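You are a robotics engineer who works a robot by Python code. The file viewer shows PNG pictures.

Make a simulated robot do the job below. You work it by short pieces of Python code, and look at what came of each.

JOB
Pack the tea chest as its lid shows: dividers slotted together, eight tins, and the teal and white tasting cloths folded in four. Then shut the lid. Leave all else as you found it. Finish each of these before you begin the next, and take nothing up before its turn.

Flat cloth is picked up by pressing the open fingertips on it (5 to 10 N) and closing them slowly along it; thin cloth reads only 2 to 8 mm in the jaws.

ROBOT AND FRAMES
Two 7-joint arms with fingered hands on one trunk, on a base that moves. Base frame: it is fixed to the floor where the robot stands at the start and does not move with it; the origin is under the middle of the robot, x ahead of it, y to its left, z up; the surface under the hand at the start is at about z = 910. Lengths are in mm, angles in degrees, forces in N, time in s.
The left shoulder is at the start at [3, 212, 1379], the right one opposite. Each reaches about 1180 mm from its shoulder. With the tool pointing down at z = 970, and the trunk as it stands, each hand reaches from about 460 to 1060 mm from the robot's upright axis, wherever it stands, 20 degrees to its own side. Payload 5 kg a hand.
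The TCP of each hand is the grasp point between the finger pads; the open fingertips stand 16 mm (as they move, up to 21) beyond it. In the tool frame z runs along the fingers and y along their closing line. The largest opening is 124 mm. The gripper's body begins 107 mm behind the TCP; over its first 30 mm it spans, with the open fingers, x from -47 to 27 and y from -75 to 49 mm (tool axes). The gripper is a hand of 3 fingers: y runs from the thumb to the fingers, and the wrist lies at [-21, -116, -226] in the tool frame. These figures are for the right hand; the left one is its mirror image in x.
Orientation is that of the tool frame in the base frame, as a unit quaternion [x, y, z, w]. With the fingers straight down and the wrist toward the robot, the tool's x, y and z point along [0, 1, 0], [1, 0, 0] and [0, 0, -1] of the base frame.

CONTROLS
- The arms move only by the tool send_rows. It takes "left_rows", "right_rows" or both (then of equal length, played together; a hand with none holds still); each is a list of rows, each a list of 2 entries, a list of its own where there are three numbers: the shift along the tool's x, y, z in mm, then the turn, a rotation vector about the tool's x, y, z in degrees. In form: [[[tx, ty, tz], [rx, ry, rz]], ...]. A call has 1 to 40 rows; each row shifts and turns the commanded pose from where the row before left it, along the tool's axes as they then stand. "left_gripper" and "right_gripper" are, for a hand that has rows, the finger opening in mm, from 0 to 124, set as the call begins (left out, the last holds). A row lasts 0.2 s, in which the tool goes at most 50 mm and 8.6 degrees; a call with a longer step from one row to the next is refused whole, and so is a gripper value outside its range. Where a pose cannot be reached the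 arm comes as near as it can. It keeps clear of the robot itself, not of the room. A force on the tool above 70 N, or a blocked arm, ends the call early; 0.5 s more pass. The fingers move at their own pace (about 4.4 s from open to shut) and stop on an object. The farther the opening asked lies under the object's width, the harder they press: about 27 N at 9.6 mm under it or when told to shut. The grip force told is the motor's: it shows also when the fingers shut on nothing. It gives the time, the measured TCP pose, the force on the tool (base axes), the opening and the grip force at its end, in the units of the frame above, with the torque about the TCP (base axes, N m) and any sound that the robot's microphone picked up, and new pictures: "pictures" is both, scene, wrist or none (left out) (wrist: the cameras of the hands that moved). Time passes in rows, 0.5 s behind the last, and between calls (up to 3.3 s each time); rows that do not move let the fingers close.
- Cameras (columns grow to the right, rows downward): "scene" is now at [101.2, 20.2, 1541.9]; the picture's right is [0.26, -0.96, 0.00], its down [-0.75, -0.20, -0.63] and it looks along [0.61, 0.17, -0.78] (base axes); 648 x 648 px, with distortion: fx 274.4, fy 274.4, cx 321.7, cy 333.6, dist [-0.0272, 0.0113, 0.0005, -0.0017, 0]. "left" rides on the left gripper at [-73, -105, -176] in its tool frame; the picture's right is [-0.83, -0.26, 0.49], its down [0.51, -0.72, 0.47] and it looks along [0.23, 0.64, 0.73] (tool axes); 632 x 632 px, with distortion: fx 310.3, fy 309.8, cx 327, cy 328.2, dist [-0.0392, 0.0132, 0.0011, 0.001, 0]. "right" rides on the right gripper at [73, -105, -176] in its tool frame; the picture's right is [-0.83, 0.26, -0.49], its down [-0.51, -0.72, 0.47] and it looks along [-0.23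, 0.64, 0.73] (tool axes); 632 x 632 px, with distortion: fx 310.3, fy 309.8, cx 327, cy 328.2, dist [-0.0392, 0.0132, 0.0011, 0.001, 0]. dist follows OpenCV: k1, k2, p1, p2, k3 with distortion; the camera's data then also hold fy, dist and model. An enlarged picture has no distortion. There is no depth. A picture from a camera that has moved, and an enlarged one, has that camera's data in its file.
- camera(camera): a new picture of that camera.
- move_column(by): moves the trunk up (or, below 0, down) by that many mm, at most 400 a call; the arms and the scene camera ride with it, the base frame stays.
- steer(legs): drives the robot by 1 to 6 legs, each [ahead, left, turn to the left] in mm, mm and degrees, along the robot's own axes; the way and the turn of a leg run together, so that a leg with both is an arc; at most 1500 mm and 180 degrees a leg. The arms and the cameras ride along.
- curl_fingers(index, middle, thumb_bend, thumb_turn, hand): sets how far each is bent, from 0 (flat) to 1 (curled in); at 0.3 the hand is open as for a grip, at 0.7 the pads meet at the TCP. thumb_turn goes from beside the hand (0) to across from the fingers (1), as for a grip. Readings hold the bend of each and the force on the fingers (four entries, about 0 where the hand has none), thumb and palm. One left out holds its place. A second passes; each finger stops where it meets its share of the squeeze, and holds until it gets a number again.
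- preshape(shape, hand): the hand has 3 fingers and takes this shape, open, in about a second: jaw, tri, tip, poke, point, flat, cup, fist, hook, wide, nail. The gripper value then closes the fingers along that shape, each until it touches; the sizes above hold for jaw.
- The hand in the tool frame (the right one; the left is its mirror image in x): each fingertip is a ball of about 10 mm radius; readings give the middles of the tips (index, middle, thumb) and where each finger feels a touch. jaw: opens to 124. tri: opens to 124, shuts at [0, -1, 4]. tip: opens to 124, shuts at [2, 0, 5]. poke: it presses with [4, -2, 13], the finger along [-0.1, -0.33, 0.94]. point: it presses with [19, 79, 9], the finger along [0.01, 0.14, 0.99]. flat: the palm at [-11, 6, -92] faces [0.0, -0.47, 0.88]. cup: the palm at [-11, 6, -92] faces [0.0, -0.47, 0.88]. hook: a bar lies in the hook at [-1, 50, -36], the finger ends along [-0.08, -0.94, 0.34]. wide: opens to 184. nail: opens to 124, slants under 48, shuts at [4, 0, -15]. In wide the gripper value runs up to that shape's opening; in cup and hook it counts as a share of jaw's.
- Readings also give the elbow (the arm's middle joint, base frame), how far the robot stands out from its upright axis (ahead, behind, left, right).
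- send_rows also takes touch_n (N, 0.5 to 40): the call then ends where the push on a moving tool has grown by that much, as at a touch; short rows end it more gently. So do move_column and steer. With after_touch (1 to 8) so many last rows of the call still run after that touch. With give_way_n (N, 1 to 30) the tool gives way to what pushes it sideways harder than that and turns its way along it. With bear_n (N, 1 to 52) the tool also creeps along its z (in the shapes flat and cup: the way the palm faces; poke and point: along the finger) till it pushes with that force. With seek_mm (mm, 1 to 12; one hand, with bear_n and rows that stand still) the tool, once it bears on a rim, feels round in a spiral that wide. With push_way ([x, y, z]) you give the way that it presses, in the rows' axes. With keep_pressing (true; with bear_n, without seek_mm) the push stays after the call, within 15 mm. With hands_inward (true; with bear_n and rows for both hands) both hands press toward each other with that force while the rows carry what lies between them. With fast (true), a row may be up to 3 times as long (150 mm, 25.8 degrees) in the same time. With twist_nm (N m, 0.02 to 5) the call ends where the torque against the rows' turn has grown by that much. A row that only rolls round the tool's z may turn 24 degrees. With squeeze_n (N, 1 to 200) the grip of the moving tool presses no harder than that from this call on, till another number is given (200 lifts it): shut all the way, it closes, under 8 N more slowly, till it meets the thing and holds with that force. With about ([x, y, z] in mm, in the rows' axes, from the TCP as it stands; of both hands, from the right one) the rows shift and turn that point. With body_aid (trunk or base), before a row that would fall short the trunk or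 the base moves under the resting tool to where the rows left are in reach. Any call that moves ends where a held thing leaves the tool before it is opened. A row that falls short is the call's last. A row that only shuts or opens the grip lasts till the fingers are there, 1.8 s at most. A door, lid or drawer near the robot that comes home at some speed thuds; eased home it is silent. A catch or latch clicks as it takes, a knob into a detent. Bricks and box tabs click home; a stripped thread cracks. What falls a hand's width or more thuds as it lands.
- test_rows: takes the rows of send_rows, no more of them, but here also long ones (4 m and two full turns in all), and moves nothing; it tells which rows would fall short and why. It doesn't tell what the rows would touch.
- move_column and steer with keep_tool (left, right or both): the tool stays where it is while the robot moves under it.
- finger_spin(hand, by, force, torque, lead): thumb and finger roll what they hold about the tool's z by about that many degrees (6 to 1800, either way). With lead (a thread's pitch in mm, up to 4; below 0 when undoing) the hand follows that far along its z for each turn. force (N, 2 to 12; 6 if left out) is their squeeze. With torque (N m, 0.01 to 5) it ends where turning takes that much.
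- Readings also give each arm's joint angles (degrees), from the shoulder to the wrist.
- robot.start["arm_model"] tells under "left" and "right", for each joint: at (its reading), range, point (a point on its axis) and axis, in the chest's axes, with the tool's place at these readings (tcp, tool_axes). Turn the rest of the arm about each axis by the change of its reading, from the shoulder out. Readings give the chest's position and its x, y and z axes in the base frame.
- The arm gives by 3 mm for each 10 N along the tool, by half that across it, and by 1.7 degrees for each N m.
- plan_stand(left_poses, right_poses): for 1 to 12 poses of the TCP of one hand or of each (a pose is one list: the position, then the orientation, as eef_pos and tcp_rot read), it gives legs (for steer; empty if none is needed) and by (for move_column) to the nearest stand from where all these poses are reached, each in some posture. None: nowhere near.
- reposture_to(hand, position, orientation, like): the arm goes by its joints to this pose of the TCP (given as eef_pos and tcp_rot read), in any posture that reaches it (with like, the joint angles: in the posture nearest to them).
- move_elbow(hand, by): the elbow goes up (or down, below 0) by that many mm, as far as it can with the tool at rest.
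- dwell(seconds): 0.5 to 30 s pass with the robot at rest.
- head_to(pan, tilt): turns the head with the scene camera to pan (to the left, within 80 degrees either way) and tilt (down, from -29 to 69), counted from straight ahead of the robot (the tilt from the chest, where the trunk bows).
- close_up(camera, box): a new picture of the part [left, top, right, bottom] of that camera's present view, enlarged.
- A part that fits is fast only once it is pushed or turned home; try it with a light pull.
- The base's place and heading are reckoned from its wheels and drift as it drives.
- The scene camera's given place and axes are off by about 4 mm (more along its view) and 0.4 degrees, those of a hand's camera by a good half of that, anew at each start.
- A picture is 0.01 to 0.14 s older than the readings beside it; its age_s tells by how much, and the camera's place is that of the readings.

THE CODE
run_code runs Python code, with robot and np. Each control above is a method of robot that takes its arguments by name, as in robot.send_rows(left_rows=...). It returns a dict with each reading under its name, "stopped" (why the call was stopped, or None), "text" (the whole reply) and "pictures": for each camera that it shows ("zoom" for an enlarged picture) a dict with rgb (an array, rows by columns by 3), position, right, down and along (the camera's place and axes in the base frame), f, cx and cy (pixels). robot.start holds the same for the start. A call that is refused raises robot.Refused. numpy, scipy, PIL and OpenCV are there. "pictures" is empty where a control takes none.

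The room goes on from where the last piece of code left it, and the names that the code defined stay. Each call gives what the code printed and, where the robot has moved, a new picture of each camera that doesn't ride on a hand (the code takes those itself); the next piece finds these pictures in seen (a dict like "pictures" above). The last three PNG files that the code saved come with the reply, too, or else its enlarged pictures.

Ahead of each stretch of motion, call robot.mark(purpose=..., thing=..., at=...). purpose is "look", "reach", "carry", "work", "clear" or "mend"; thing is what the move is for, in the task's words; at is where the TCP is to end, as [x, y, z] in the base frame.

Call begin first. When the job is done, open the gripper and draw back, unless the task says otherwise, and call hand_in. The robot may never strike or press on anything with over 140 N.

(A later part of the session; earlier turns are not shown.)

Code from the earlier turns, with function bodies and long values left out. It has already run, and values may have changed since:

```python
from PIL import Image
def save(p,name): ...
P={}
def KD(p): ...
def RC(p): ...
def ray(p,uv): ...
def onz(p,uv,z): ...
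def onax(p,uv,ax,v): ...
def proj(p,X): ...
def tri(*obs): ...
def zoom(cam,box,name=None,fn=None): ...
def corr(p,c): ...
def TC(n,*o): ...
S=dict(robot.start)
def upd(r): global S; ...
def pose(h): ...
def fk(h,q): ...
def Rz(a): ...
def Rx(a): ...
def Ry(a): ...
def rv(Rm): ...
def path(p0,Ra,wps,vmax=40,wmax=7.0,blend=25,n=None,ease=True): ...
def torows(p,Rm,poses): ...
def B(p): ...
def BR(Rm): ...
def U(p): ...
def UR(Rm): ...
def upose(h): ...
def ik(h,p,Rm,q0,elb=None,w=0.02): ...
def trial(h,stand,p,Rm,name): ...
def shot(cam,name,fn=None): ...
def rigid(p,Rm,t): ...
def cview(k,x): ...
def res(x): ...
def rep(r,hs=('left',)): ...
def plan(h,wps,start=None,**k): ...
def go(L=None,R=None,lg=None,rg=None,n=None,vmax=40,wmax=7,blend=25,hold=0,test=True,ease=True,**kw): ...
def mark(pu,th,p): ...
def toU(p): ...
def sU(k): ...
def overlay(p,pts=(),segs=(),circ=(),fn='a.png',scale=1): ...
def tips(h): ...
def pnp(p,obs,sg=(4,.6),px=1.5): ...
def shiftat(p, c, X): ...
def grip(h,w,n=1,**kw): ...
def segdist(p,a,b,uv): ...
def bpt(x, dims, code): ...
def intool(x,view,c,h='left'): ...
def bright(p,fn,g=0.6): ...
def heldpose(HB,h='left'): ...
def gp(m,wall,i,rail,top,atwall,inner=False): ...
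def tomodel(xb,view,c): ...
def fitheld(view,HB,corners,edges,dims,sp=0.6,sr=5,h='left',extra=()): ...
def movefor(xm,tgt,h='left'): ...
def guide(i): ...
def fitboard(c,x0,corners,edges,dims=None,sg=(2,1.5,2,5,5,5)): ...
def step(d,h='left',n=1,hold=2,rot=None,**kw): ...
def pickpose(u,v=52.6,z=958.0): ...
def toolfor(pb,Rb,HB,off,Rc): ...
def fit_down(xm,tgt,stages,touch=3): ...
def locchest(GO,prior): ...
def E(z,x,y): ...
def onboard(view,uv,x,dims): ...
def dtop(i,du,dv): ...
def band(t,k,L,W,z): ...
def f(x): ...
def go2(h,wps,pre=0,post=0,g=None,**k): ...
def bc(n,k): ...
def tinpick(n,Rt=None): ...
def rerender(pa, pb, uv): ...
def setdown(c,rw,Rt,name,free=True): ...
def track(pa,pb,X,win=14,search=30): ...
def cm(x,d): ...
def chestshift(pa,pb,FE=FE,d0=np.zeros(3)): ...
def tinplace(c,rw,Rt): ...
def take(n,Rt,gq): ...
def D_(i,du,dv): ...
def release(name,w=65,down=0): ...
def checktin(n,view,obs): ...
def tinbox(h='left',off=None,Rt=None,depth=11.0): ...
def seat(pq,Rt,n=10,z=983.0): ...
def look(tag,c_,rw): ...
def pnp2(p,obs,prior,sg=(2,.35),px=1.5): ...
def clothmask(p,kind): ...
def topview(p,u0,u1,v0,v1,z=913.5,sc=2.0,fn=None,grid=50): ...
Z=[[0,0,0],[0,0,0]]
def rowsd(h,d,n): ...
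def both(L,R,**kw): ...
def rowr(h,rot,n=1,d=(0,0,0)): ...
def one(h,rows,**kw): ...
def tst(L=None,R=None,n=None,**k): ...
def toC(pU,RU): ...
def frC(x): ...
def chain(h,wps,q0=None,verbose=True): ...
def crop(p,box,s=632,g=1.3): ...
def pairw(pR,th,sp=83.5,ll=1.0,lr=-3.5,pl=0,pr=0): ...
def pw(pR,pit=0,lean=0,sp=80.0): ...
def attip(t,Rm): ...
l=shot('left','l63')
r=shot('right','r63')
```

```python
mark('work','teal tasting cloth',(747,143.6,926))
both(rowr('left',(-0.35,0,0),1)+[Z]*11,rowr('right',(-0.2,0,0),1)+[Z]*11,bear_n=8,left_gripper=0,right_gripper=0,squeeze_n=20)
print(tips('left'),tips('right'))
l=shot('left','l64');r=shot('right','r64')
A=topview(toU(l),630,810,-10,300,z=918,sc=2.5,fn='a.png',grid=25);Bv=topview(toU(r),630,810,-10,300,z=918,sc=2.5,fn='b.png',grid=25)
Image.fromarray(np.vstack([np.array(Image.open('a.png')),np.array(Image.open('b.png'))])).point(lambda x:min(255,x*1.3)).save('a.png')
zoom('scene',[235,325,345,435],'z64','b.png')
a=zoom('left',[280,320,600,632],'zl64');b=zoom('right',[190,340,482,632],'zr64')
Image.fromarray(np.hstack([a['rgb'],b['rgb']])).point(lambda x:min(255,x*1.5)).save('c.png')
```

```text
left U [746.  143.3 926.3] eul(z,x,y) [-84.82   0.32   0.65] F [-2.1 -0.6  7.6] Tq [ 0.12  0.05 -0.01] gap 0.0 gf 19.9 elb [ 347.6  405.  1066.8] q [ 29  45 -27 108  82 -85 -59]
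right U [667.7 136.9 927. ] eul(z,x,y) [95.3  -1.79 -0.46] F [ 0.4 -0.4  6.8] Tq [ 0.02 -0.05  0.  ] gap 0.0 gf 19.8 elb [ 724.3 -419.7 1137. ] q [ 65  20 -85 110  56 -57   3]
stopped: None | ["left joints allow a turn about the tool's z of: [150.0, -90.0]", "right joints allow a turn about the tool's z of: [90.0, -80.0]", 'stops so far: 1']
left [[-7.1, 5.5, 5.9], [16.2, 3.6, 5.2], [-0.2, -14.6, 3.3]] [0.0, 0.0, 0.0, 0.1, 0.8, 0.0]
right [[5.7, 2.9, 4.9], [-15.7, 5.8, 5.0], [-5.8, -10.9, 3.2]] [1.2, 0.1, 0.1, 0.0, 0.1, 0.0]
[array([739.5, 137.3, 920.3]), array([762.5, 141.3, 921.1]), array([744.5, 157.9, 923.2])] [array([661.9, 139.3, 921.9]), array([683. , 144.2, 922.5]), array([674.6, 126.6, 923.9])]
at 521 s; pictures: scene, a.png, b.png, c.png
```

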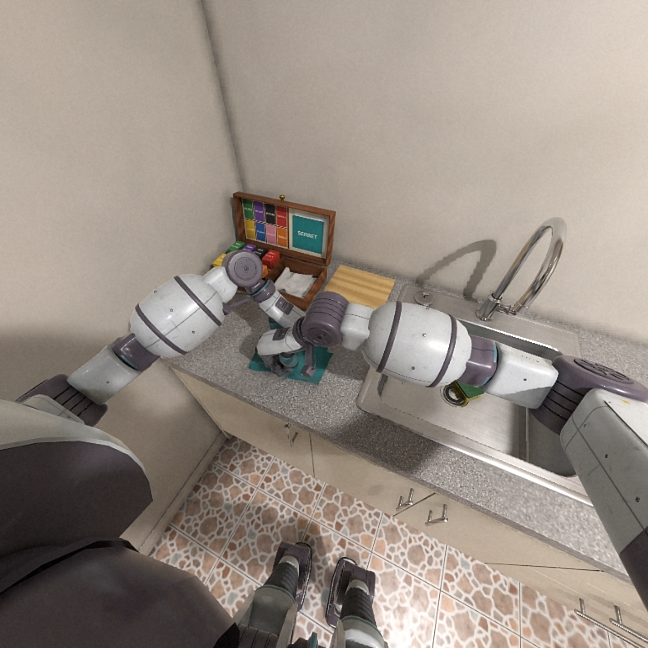

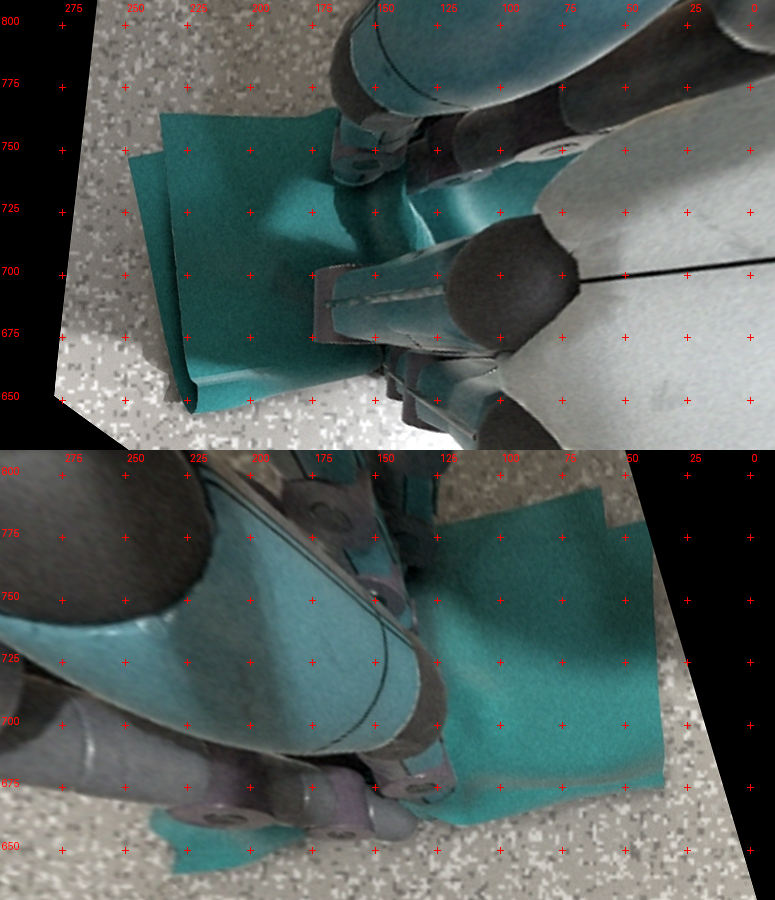

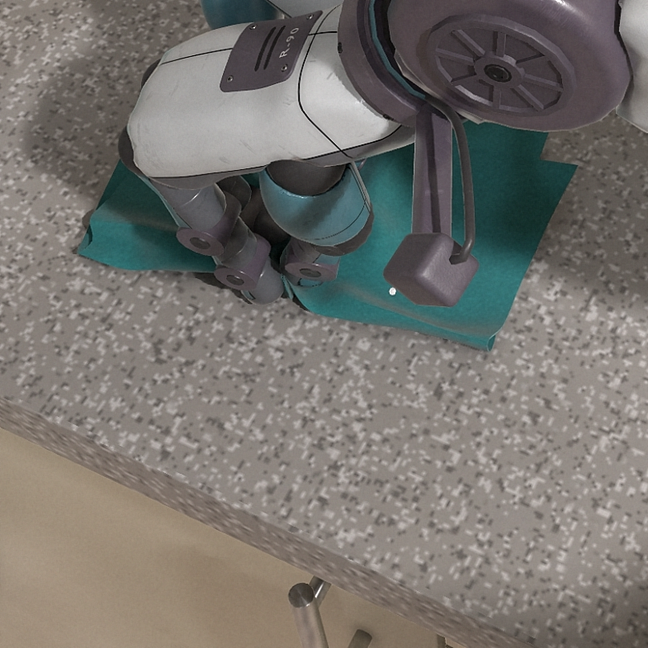

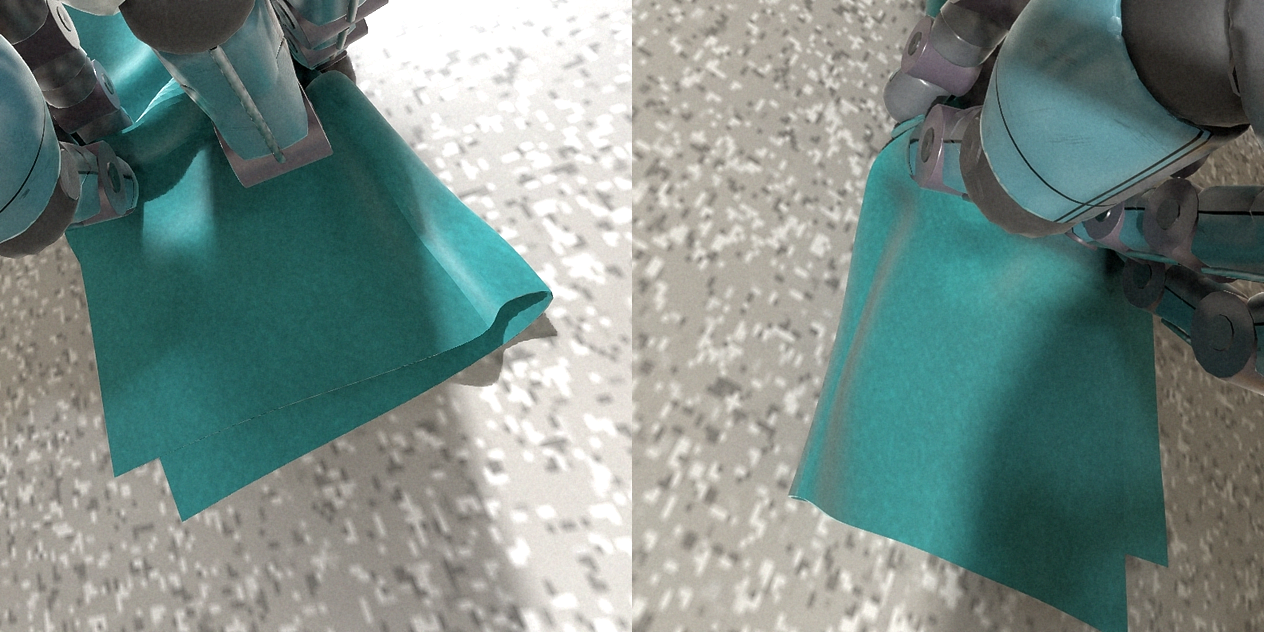

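```python
mark('carry','teal tasting cloth',(746,143,1045))
both(rowsd('left',(-0.3,0,30),4),rowsd('right',(0.3,0,30),4))
assert S['left_finger_force']>12 and S['right_finger_force']>12
pl,Rl=upose('left');pr,Rr=upose('right')
go(L=[((pl[0],pl[1],1048),Rl)],R=[((pr[0],pr[1],1048),Rr)],vmax=14,hold=1)
a=zoom('left',[280,300,560,580],'zl65');b=zoom('right',[200,330,460,590],'zr65')
Image.fromarray(np.hstack([a['rgb'],b['rgb']])).point(lambda x:min(255,x*1.3)).save('a.png')
a=zoom('scene',[240,305,330,395],'z65');bright(a,'b.png',1.3)
```

```text
left U [747.5 143.9 952.2] eul(z,x,y) [-84.82   0.07   0.57] F [-0.2 -0.4  0. ] Tq [ 0.03  0.05 -0.01] gap 0.0 gf 19.9 elb [ 354.6  409.9 1074.9] q [ 31  46 -27 110  84 -87 -57]
right U [668.6 136.6 953.8] eul(z,x,y) [95.31 -1.67 -0.36] F [ 0.6  0.1 -0.6] Tq [0.05 0.03 0.  ] gap 0.0 gf 19.7 elb [ 731.7 -419.  1148.7] q [ 66  20 -84 112  58 -59   4]
stopped: None | ["left joints allow a turn about the tool's z of: [150.0, -90.0]", "right joints allow a turn about the tool's z of: [90.0, -80.0]", 'stops so far: 1']
left [[-7.1, 5.5, 5.9], [16.2, 3.6, 5.2], [-0.2, -14.6, 3.3]] [0.0, 0.0, 0.1, 0.1, 0.0, 0.0]
right [[8.8, 1.7, 5.5], [-15.0, 4.9, 4.6], [-4.7, -11.0, 3.2]] [0.0, 0.0, 0.0, 0.0, 0.0, 0.0]
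left U [ 748.3  144.3 1047.7] eul(z,x,y) [-85.05  -0.05   0.47] F [-0.7 -0.5 -0.1] Tq [0.05 0.01 0.01] gap 0.0 gf 20.1 elb [ 384.1  423.2 1105. ] q [ 37  47 -25 113  90 -93 -50]
right U [ 669.   137.4 1048.2] eul(z,x,y) [95.31 -1.67 -0.36] F [ 0.8  0.3 -0.4] Tq [0.03 0.01 0.  ] gap 0.0 gf 20.5 elb [ 754.5 -410.7 1197.1] q [ 72  19 -79 116  64 -65   7]
stopped: None | ["left joints allow a turn about the tool's z of: [150.0, -90.0]", "right joints allow a turn about the tool's z of: [120.0, -80.0]", 'stops so far: 1']
at 527 s; pictures: scene, a.png, b.png
```

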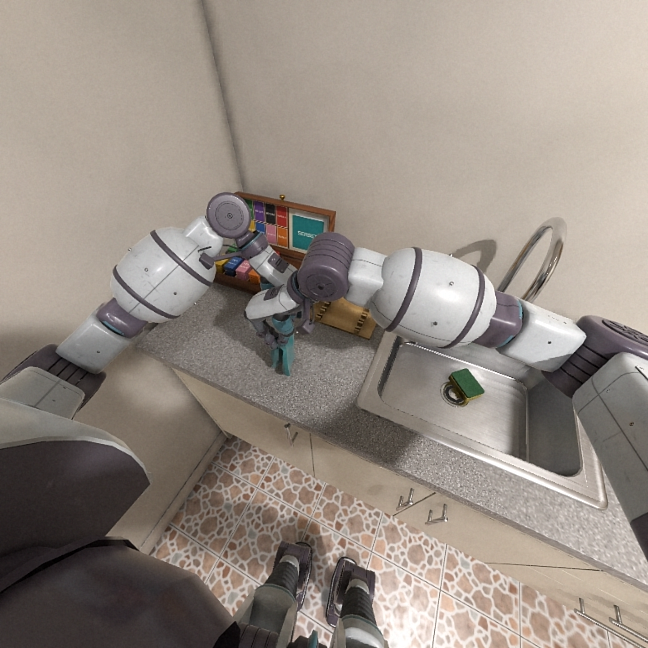

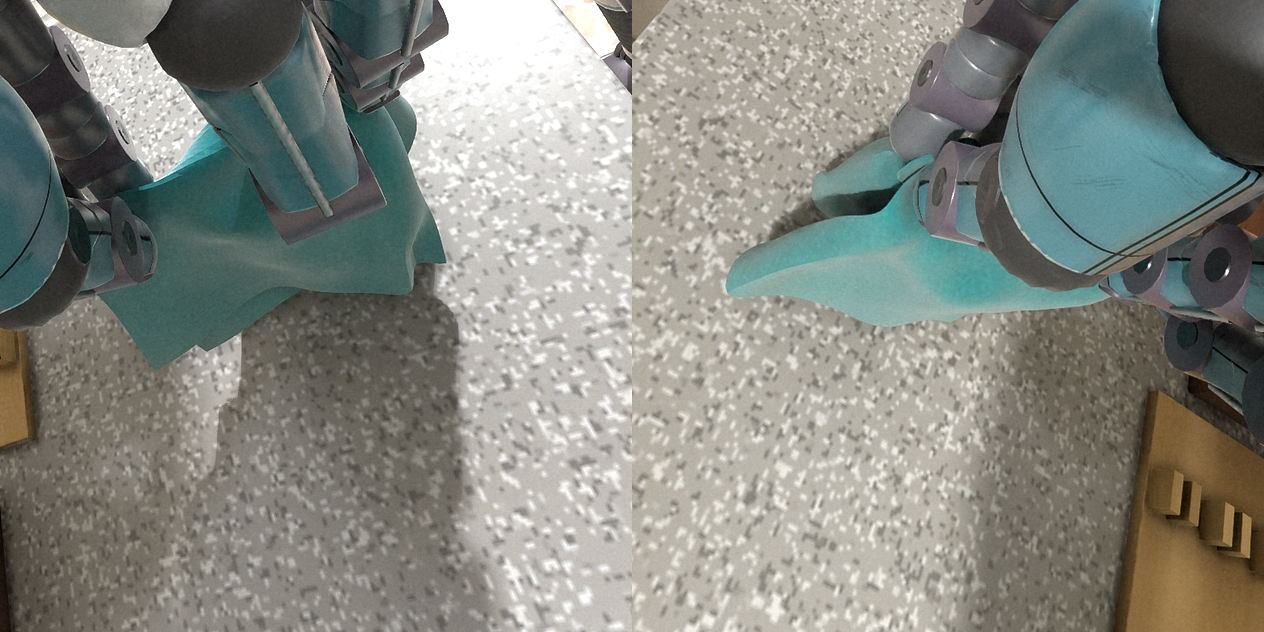

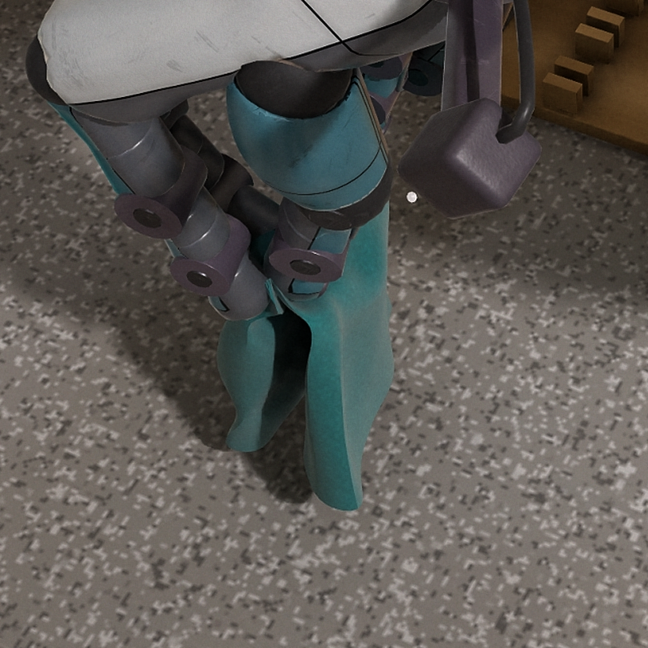

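```python
import inspect
print(upose('left'),upose('right'))
```

```text
(array([ 748.3,  144.3, 1047.7]), array([[ 1. ,  0.1, -0. ],
       [ 0.1, -1. ,  0. ],
       [-0. , -0. , -1. ]])) (array([ 669. ,  137.4, 1048.2]), array([[-1. , -0.1,  0. ],
       [-0.1,  1. ,  0. ],
       [-0. ,  0. , -1. ]]))
at 527 s; pictures: none, as the robot has not moved
```

```python
shot('scene','s','s.png');zoom('scene',[200,180,340,320],'z','z.png');shot('right','r','r.png')
print({k:S[k] for k in S if 'elbow' in k or 'joint' in k or 'opening' in k})
```

```text
{'left_joint angles': [37.3, 46.6, -24.8, 113.3, 89.6, -92.7, -49.7], 'left_elbow': [306.9, 482.1, 1105.0], 'right_joint angles': [72.4, 19.1, -79.4, 115.8, 64.1, -64.6, 7.2], 'right_elbow': [813.2, -277.0, 1197.1], "left joints allow a turn about the tool's z of": [150.0, -90.0], "right joints allow a turn about the tool's z of": [120.0, -80.0]}
at 527 s; pictures: s.png, z.png, r.png
```

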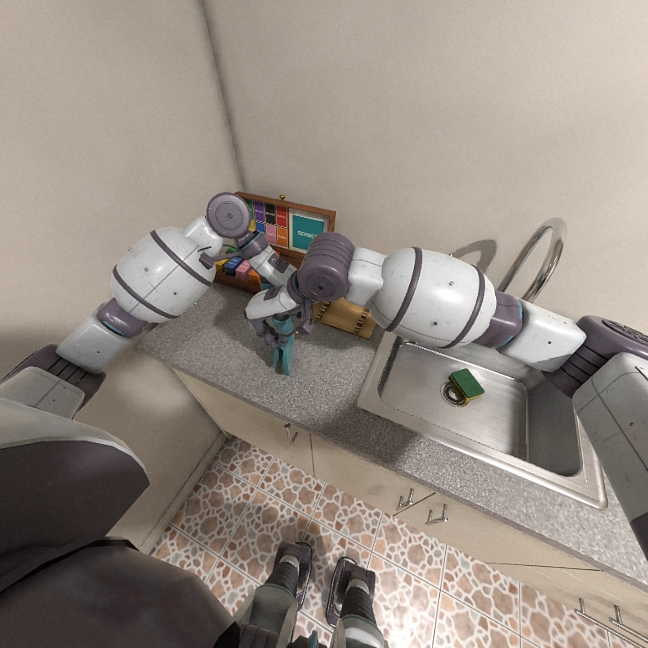

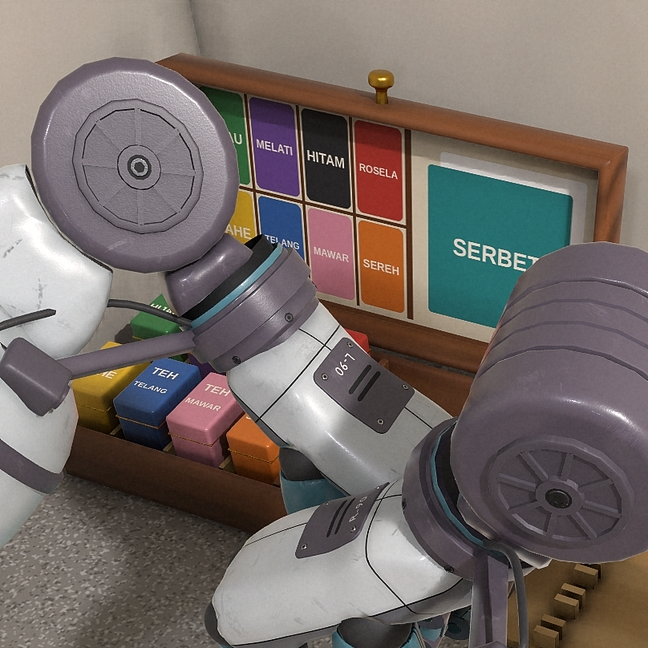

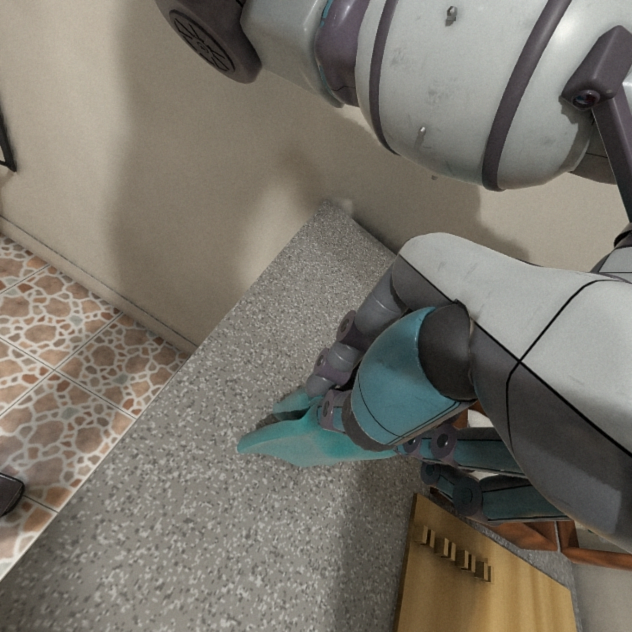

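```python
print(U(S['left_elbow']),U(S['right_elbow']))
sp=79.6
W=[pw((740,138,1090),-6,1,sp),pw((850,138,1105),-14,2,sp),pw((931,138,1105),-18,3,sp),pw((931,139,1062),-19,3,sp),pw((931,200,1040),-20,3,sp),pw((931,250,1010),-18,4,sp),pw((931,286,986),-14,4,sp),pw((931.5,295,974),-9,2,sp)]
print(tst([w[0] for w in W[:4]],[w[1] for w in W[:4]],vmax=25))
chain('left',[w[0] for w in W]);chain('right',[w[1] for w in W]);
```

```text
[ 384.1  423.2 1105. ] [ 754.5 -410.7 1197.1]
every row is in reach
left fingertips at the last pose, as now bent (base frame): [[967.0, 299.0, 1059.0], [989.0, 305.0, 1060.0], [971.0, 319.0, 1055.0]]
right fingertips at the last pose, as now bent (base frame): [[886.0, 293.0, 1055.0], [909.0, 299.0, 1055.0], [901.0, 283.0, 1062.0]]
left [ 820.  137. 1091.] err 0.0 0.0 q [ 47  40 -26 102  94 -97 -56] elb [ 457.  392. 1113.] wr [ 838.  272. 1306.]
left [ 930.  137. 1106.] err 0.0 0.0 q [ 56  31 -27  81  95 -98 -66] elb [ 536.  344. 1133.] wr [ 945.  301. 1300.]
left [1011.  137. 1106.] err 0.0 0.0 q [ 64  25 -28  62  94 -98 -76] elb [ 596.  303. 1170.] wr [1023.  314. 1289.]
left [1011.  138. 1063.] err 0.0 0.0 q [ 62  24 -28  59  94 -97 -80] elb [ 589.  298. 1153.] wr [1023.  318. 1243.]
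left [1011.  199. 1041.] err 0.0 0.0 q [ 63  26 -28  51  95 -99 -87] elb [ 589.  310. 1166.] wr [1023.  382. 1217.]
left [1011.  249. 1011.] err 0.0 0.0 q [  65   27  -29   44   93 -100  -95] elb [ 590.  318. 1178.] wr [1020.  426. 1194.]
left [1011.  285.  987.] err 0.0 0.0 q [  67   27  -31   38   90 -100 -100] elb [ 595.  321. 1190.] wr [1019.  449. 1182.]
left [1011.  294.  975.] err 0.0 0.0 q [ 68  27 -34  37  87 -99 -99] elb [ 600.  318. 1196.] wr [1026.  440. 1183.]
right [ 740.  138. 1090.] err 0.0 0.0 q [ 78  17 -77 108  69 -71   7] elb [ 772. -391. 1242.] wr [ 752.   43. 1326.]
right [ 850.  138. 1105.] err 0.0 0.0 q [ 83  13 -77  91  76 -76  -6] elb [ 783. -354. 1280.] wr [ 857.   77. 1352.]
right [ 931.  138. 1105.] err 0.0 0.0 q [ 86   9 -77  76  78 -78 -16] elb [ 784. -319. 1299.] wr [ 933.   94. 1355.]
right [ 931.  139. 1062.] err 0.0 0.0 q [ 84   8 -79  75  76 -76 -17] elb [ 780. -315. 1280.] wr [ 933.   99. 1313.]
right [ 931.  200. 1040.] err 0.0 0.0 q [ 83   0 -80  64  75 -75 -18] elb [ 768. -246. 1277.] wr [ 933.  165. 1292.]
right [ 931.  250. 1010.] err 0.0 0.0 q [ 82  -6 -81  56  74 -70 -21] elb [ 751. -200. 1266.] wr [ 929.  206. 1260.]
right [931. 286. 986.] err 0.0 0.0 q [ 80  -9 -80  51  74 -65 -24] elb [ 736. -174. 1252.] wr [ 929.  225. 1233.]
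right [932. 295. 974.] err 0.0 0.0 q [ 78  -9 -78  50  75 -62 -27] elb [ 733. -179. 1236.] wr [ 939.  213. 1215.]
at 527 s; pictures: scene
```

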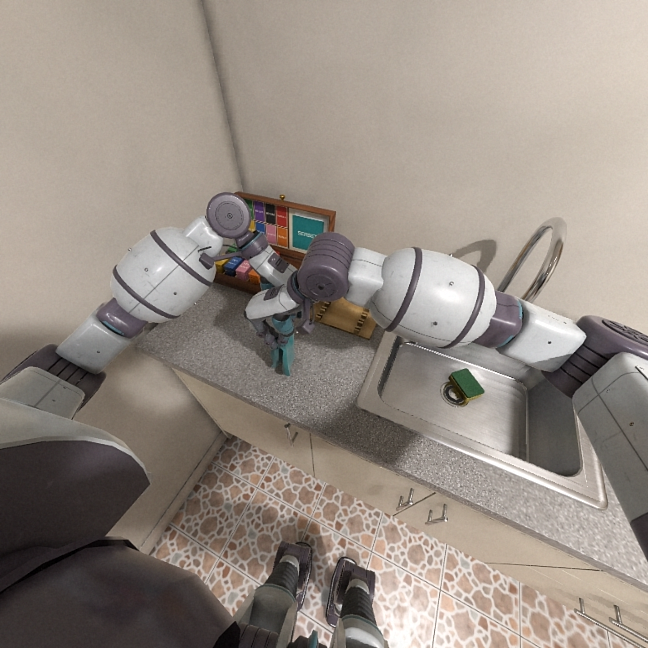

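```python
mark('carry','teal tasting cloth',(931,139,1062))
W=[pw((740,138,1092),-6,1,sp),pw((850,138,1105),-14,2,sp),pw((931,138,1103),-18,3,sp),pw((931,139,1062),-19,3,sp)]
r=go(L=[w[0] for w in W],R=[w[1] for w in W],vmax=20,wmax=4,blend=25)
zoom('scene',[200,180,340,320],'z','z.png');shot('right','r','r.png');shot('left','l','l.png')
```

```text
left U [1010.6  138.4 1062.5] eul(z,x,y) [-90.02   2.76 -18.02] F [-0.  -0.2 -0.1] Tq [ 0.03  0.08 -0.04] gap 0.0 gf 20.3 elb [ 590.   297.4 1153. ] q [ 62  24 -28  59  94 -97 -80]
right U [ 931.7  138.6 1060.9] eul(z,x,y) [90.01 -4.23 18.51] F [ 0.8 -0.5 -0.3] Tq [0.11 0.09 0.01] gap 0.0 gf 20.3 elb [ 781.1 -313.9 1281.9] q [ 84   8 -79  74  77 -76 -17]
stopped: None | ["left joints allow a turn about the tool's z of: [90.0, -90.0]", "right joints allow a turn about the tool's z of: [70.0, -80.0]", 'stops so far: 1']
at 532 s; pictures: scene, z.png, r.png, l.png
```

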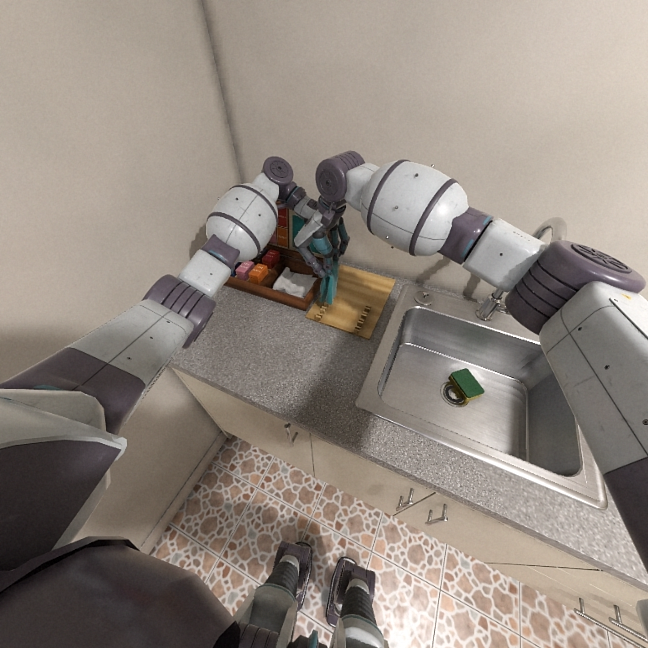

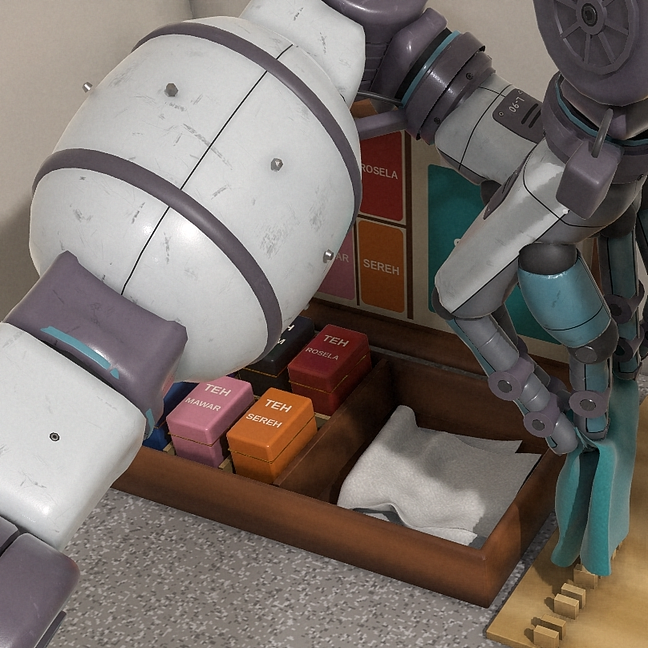

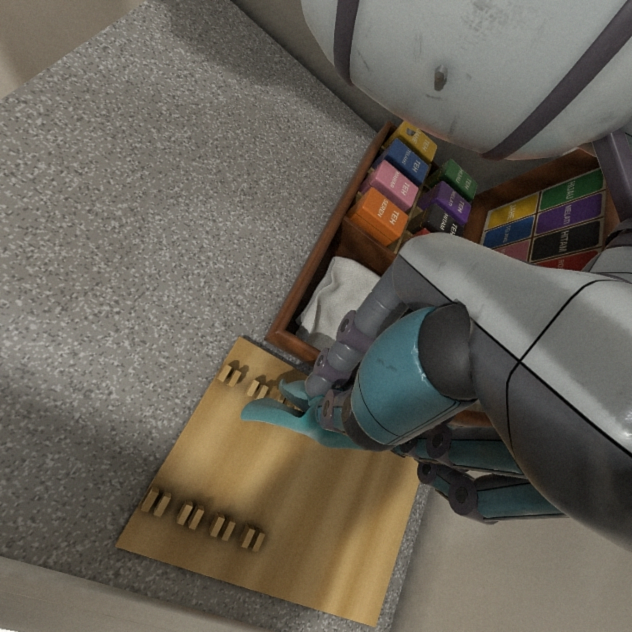

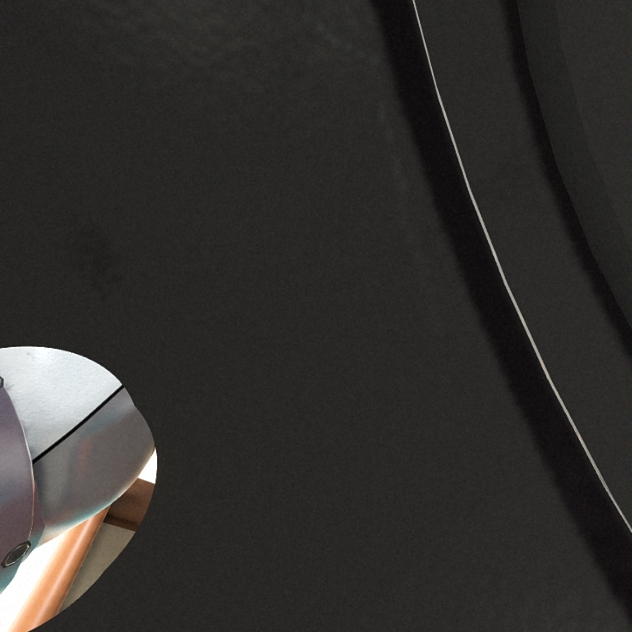

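```python
zoom('scene',[270,245,350,325],'z1','z1.png');zoom('right',[190,280,430,520],'z2','z2.png')
```

```text
at 533 s; pictures: z1.png, z2.png
```

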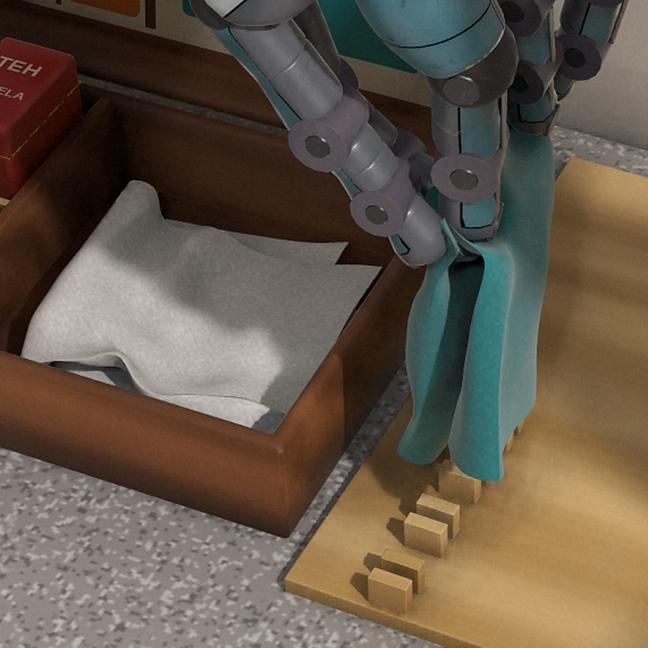

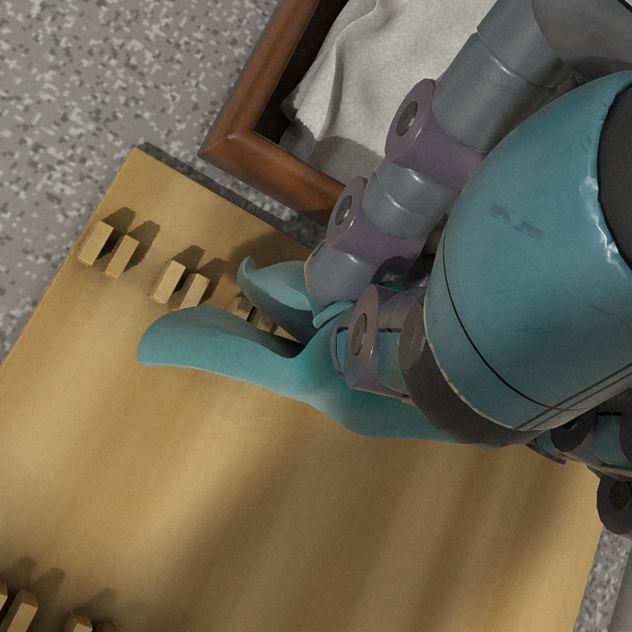

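```python
a=sU('z1');b=toU(P['z2'])
print(tri((a,(500,480)),(b,(140,360))))
print(tri((a,(402,458)),(b,(246,258))))
print(tri((a,(275,435)),(b,(255,131))), 'inner corner of rim')
for uv in [(378,268),(348,243),(135,183),(25,355),(270,410)]:print(uv,onz(a,uv,925))
```

```text
(array([907. ,  99.6, 969.4]), array([1., 1.]))
(array([933.1, 152.5, 936.5]), array([1.8, 1.8]))
(array([907. , 194.1, 955.7]), array([2.3, 2.3])) inner corner of rim
(378, 268) [1045.7  214.7  925. ]
(348, 243) [1055.5  233.8  925. ]
(135, 183) [1053.7  339.   925. ]
(25, 355) [934.5 324.2 925. ]
(270, 410) [947.2 216.4 925. ]
at 533 s; pictures: none, as the robot has not moved
```

```python
mark('carry','teal tasting cloth',(937,286,988))
W=[pw((936,170,1052),-20,3,sp),pw((937,200,1040),-20,3,sp),pw((937,250,1011),-18,4,sp),pw((937,286,988),-14,4,sp)]
r=go(L=[w[0] for w in W],R=[w[1] for w in W],vmax=14,wmax=4,blend=20)
zoom('scene',[250,245,330,325],'z1','z1.png');zoom('right',[190,320,490,620],'z2','z2.png')
```

```text
left U [1016.2  284.6  989.8] eul(z,x,y) [-89.8    4.06 -13.16] F [ 0.2 -0.2  0. ] Tq [ 0.03  0.09 -0.04] gap 0.0 gf 19.6 elb [ 601.2  315.8 1195. ] q [  67   26  -30   37   89 -100 -101]
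right U [936.5 285.6 988.5] eul(z,x,y) [89.88 -5.38 13.03] F [ 0.6 -0.4 -0.3] Tq [0.09 0.05 0.01] gap 0.0 gf 20.2 elb [ 739.3 -172.7 1264. ] q [ 82 -10 -83  50  77 -64 -24]
stopped: None | ["left joints allow a turn about the tool's z of: [20.0, -90.0]", "right joints allow a turn about the tool's z of: [50.0, -20.0]", 'stops so far: 1']
at 537 s; pictures: scene, z1.png, z2.png
```

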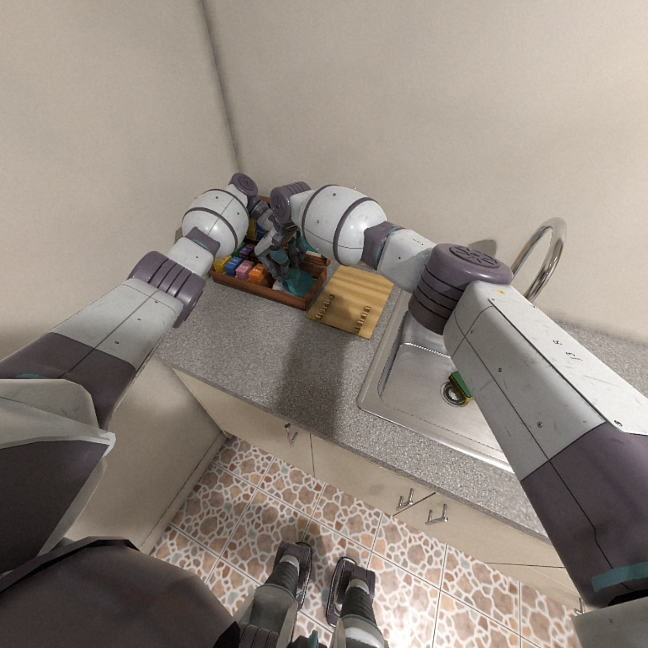

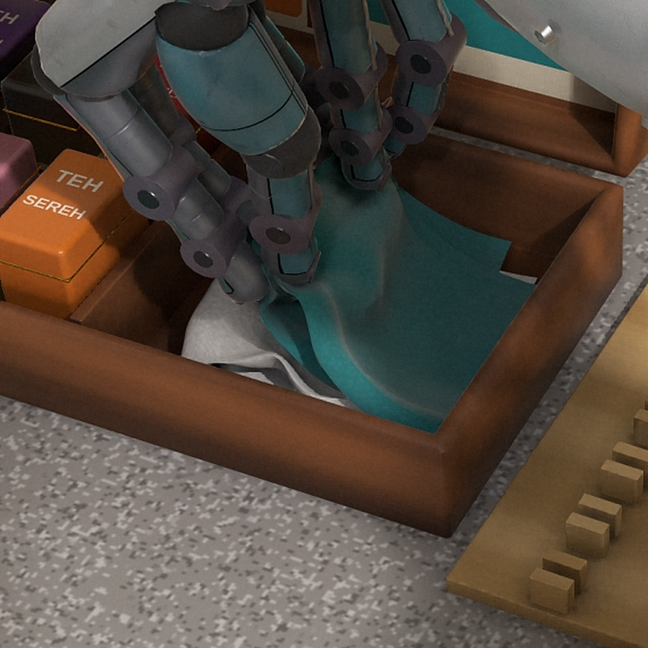

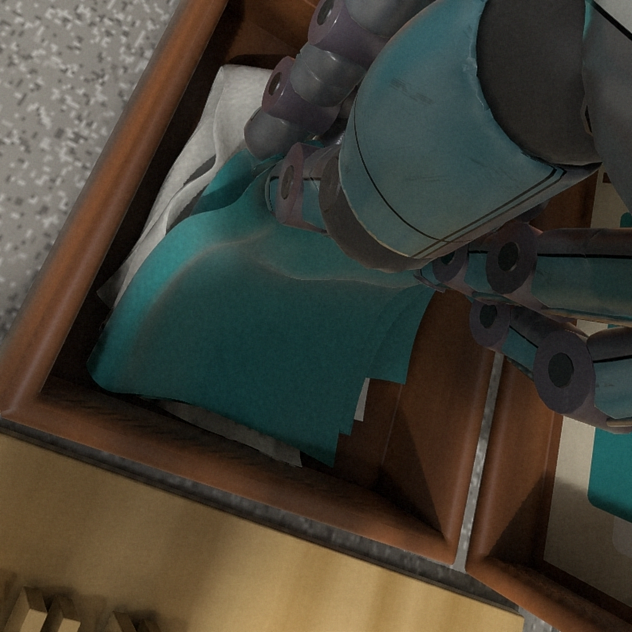

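```python
mark('carry','teal tasting cloth',(937,298,959))
W=[pw((937,295,972),-9,3,sp),pw((937,298,959),-3,2,sp)]
r=go(L=[w[0] for w in W],R=[w[1] for w in W],vmax=6,wmax=3,blend=8,touch_n=4)
print(tips('left'),tips('right'),S['left_finger forces'],S['right_finger forces'])
zoom('scene',[250,245,330,325],'z1','z1.png');zoom('right',[190,320,490,620],'z2','z2.png')
```

```text
left U [1016.6  296.7  959.9] eul(z,x,y) [-89.84   2.    -2.13] F [ 0.1 -0.2  0. ] Tq [ 0.03  0.06 -0.02] gap 0.0 gf 20.1 elb [ 599.9  315.  1191.1] q [ 67  26 -35  40  82 -97 -98]
right U [937.6 298.3 958.8] eul(z,x,y) [90.07 -3.37  2.25] F [ 0.5 -0.3 -0.1] Tq [0.04 0.04 0.02] gap 0.0 gf 20.2 elb [ 743.1 -199.6 1237.9] q [ 79  -6 -84  51  84 -52 -29]
stopped: None | ["left joints allow a turn about the tool's z of: [20.0, -90.0]", "right joints allow a turn about the tool's z of: [60.0, -30.0]", 'stops so far: 1']
[array([1009.8,  291. ,  954. ]), array([1033. ,  293. ,  955.4]), array([1016.5,  311.2,  956.1])] [array([929.1, 299.8, 952.7]), array([952. , 304.4, 955.1]), array([942.4, 287.2, 956.3])] [0.0, 0.0, 0.1, 0.1, 0.0, 0.0] [0.1, 0.0, 0.0, 0.0, 0.0, 0.0]
at 540 s; pictures: scene, z1.png, z2.png
```

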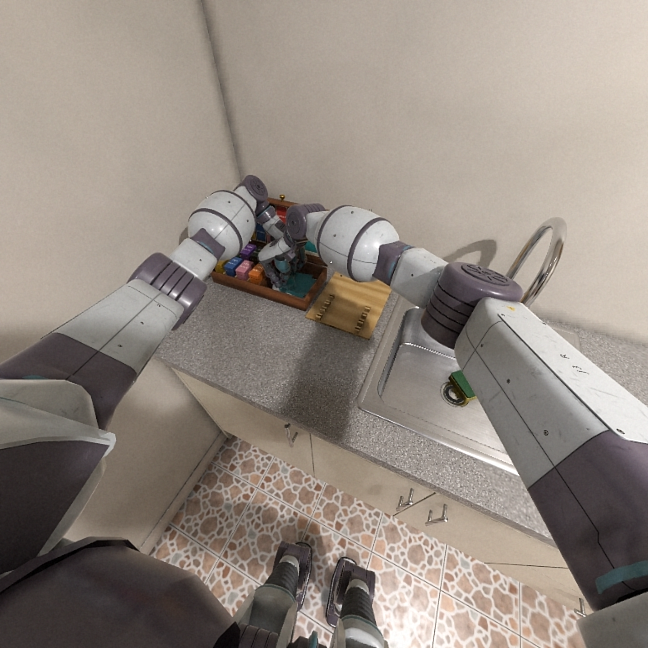

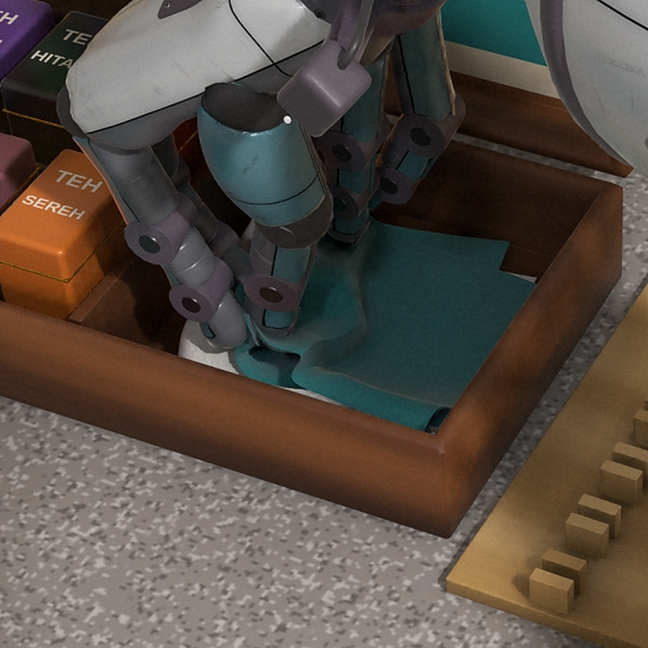

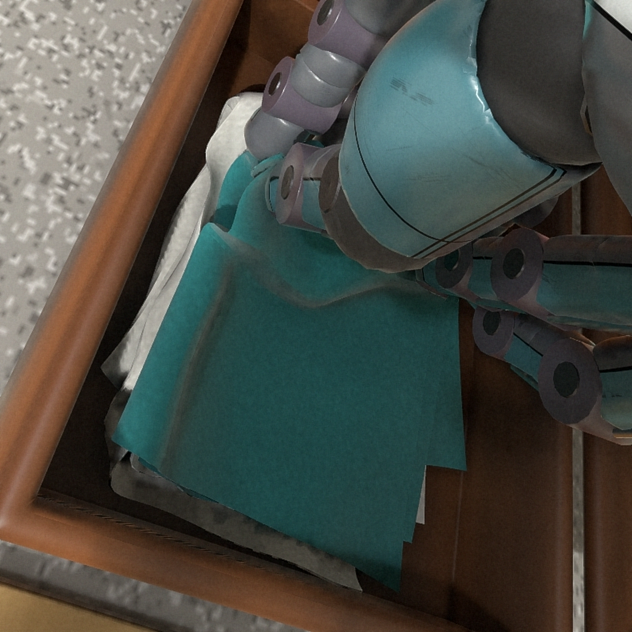

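```python
mark('clear','teal tasting cloth',(937,310,965))
Lr=rowr('left',(9,0,0),5,(0,12,6));Rr=rowr('right',(9,0,0),5,(0,12,6))
print(robot.test_rows(left_rows=Lr,right_rows=Rr)['text'])
r=both(Lr+[Z[0]] if isinstance(Z[0][0],list) else Lr+[Z],Rr+[Z[0]] if isinstance(Z[0][0],list) else Rr+[Z],left_gripper=20,right_gripper=20,touch_n=5)
zoom('scene',[250,245,330,325],'z1','z1.png');zoom('right',[190,320,490,620],'z2','z2.png')
```

```text
every row is in reach
left fingertips at the last pose, as now bent (base frame): [[943.0, 470.0, 959.0], [966.0, 475.0, 961.0], [947.0, 490.0, 964.0]]
right fingertips at the last pose, as now bent (base frame): [[862.0, 465.0, 960.0], [885.0, 473.0, 962.0], [878.0, 454.0, 961.0]]
left U [1016.3  308.2  966.6] eul(z,x,y) [-90.55   1.81   6.76] F [ 0.  -0.3  0.3] Tq [ 0.08  0.03 -0.01] gap 20.4 gf 0.0 elb [ 594.4  322.9 1193. ] q [ 67  28 -38  45  77 -96 -94]
right U [937.3 309.9 964.9] eul(z,x,y) [89.47 -3.56 -6.97] F [ 0.  -0.4 -0.1] Tq [ 0.06 -0.01 -0.02] gap 19.9 gf 0.0 elb [ 747.7 -225.8 1227. ] q [ 77  -3 -84  55  88 -44 -31]
stopped: None | ["left joints allow a turn about the tool's z of: [30.0, -90.0]", "right joints allow a turn about the tool's z of: [60.0, -40.0]", 'stops so far: 1']
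left [[-8.5, 19.4, 4.3], [16.1, 19.8, 4.6], [0.2, -21.5, 3.7]] [0.1, 0.0, 0.1, 0.0, 0.0, 0.1]
right [[8.9, 20.2, 4.6], [-15.8, 20.0, 5.1], [-0.2, -20.9, 3.8]] [0.1, 0.3, 0.0, 0.0, 0.1, 0.1]
at 543 s; pictures: scene, z1.png, z2.png
```

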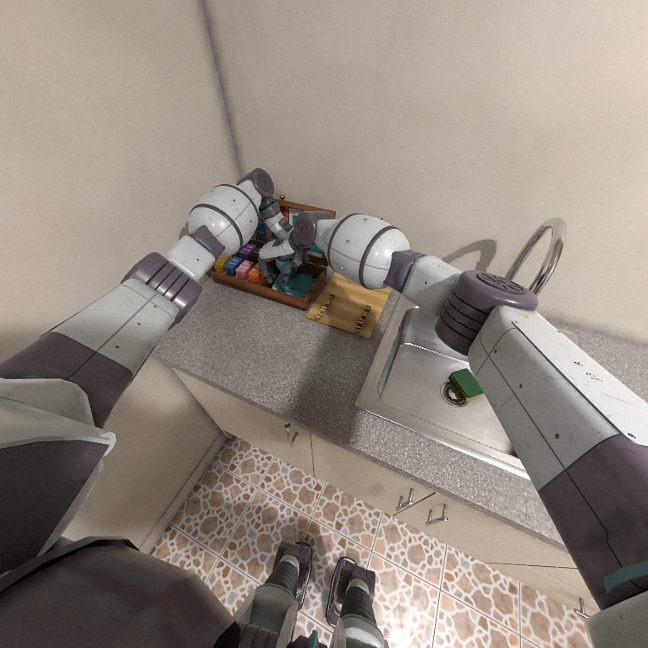

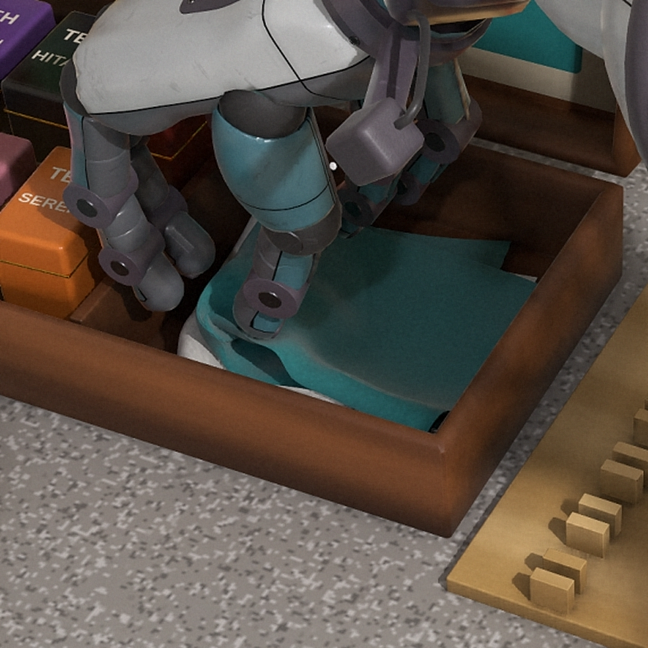

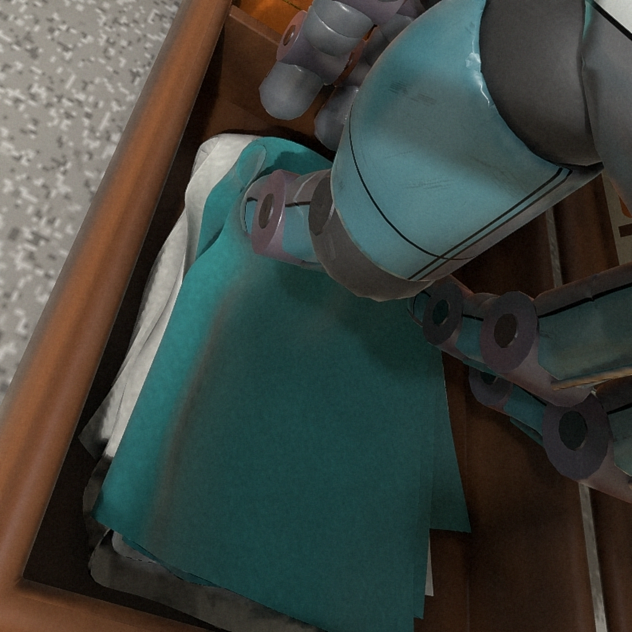

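```python
mark('clear','teal tasting cloth',(915,285,1045))
L=[((1016,305,990),E(-90.3,2,5)),((1012,303,1020),E(-90,4,3)),((1000,310,1055),E(-90,8,3))]
R=[((937,306,989),E(89.6,-3.5,-5)),((930,300,1018),E(90,-5,-3)),((905,280,1052),E(90,-8,-3))]
print(tst(L,R,vmax=16))
r=go(L=L,R=R,vmax=16,wmax=4,blend=15)
zoom('scene',[250,245,330,325],'z1','z1.png');shot('right','r','r.png');shot('left','l','l.png')
```

```text
every row is in reach
left fingertips at the last pose, as now bent (base frame): [[929.0, 455.0, 1048.0], [953.0, 458.0, 1051.0], [930.0, 496.0, 1052.0]]
right fingertips at the last pose, as now bent (base frame): [[833.0, 448.0, 1047.0], [858.0, 452.0, 1051.0], [849.0, 409.0, 1047.0]]
left U [1000.3  310.3 1054.7] eul(z,x,y) [-89.85   8.11   3.22] F [0.4 0.1 0.5] Tq [ 0.03  0.09 -0.03] gap 20.4 gf 0.1 elb [ 557.2  366.9 1194.9] q [ 65  34 -34  60  83 -97 -88]
right U [ 905.4  279.6 1052.5] eul(z,x,y) [90.3  -7.96 -2.76] F [-0.2 -0.4 -0.4] Tq [ 0.09 -0.03 -0.02] gap 20.8 gf 0.0 elb [ 775.9 -272.3 1289.1] q [ 85   3 -87  72  80 -48 -15]
stopped: None | ["left joints allow a turn about the tool's z of: [90.0, -90.0]", "right joints allow a turn about the tool's z of: [80.0, -70.0]", 'stops so far: 1']
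at 545 s; pictures: scene, z1.png, r.png, l.png
```

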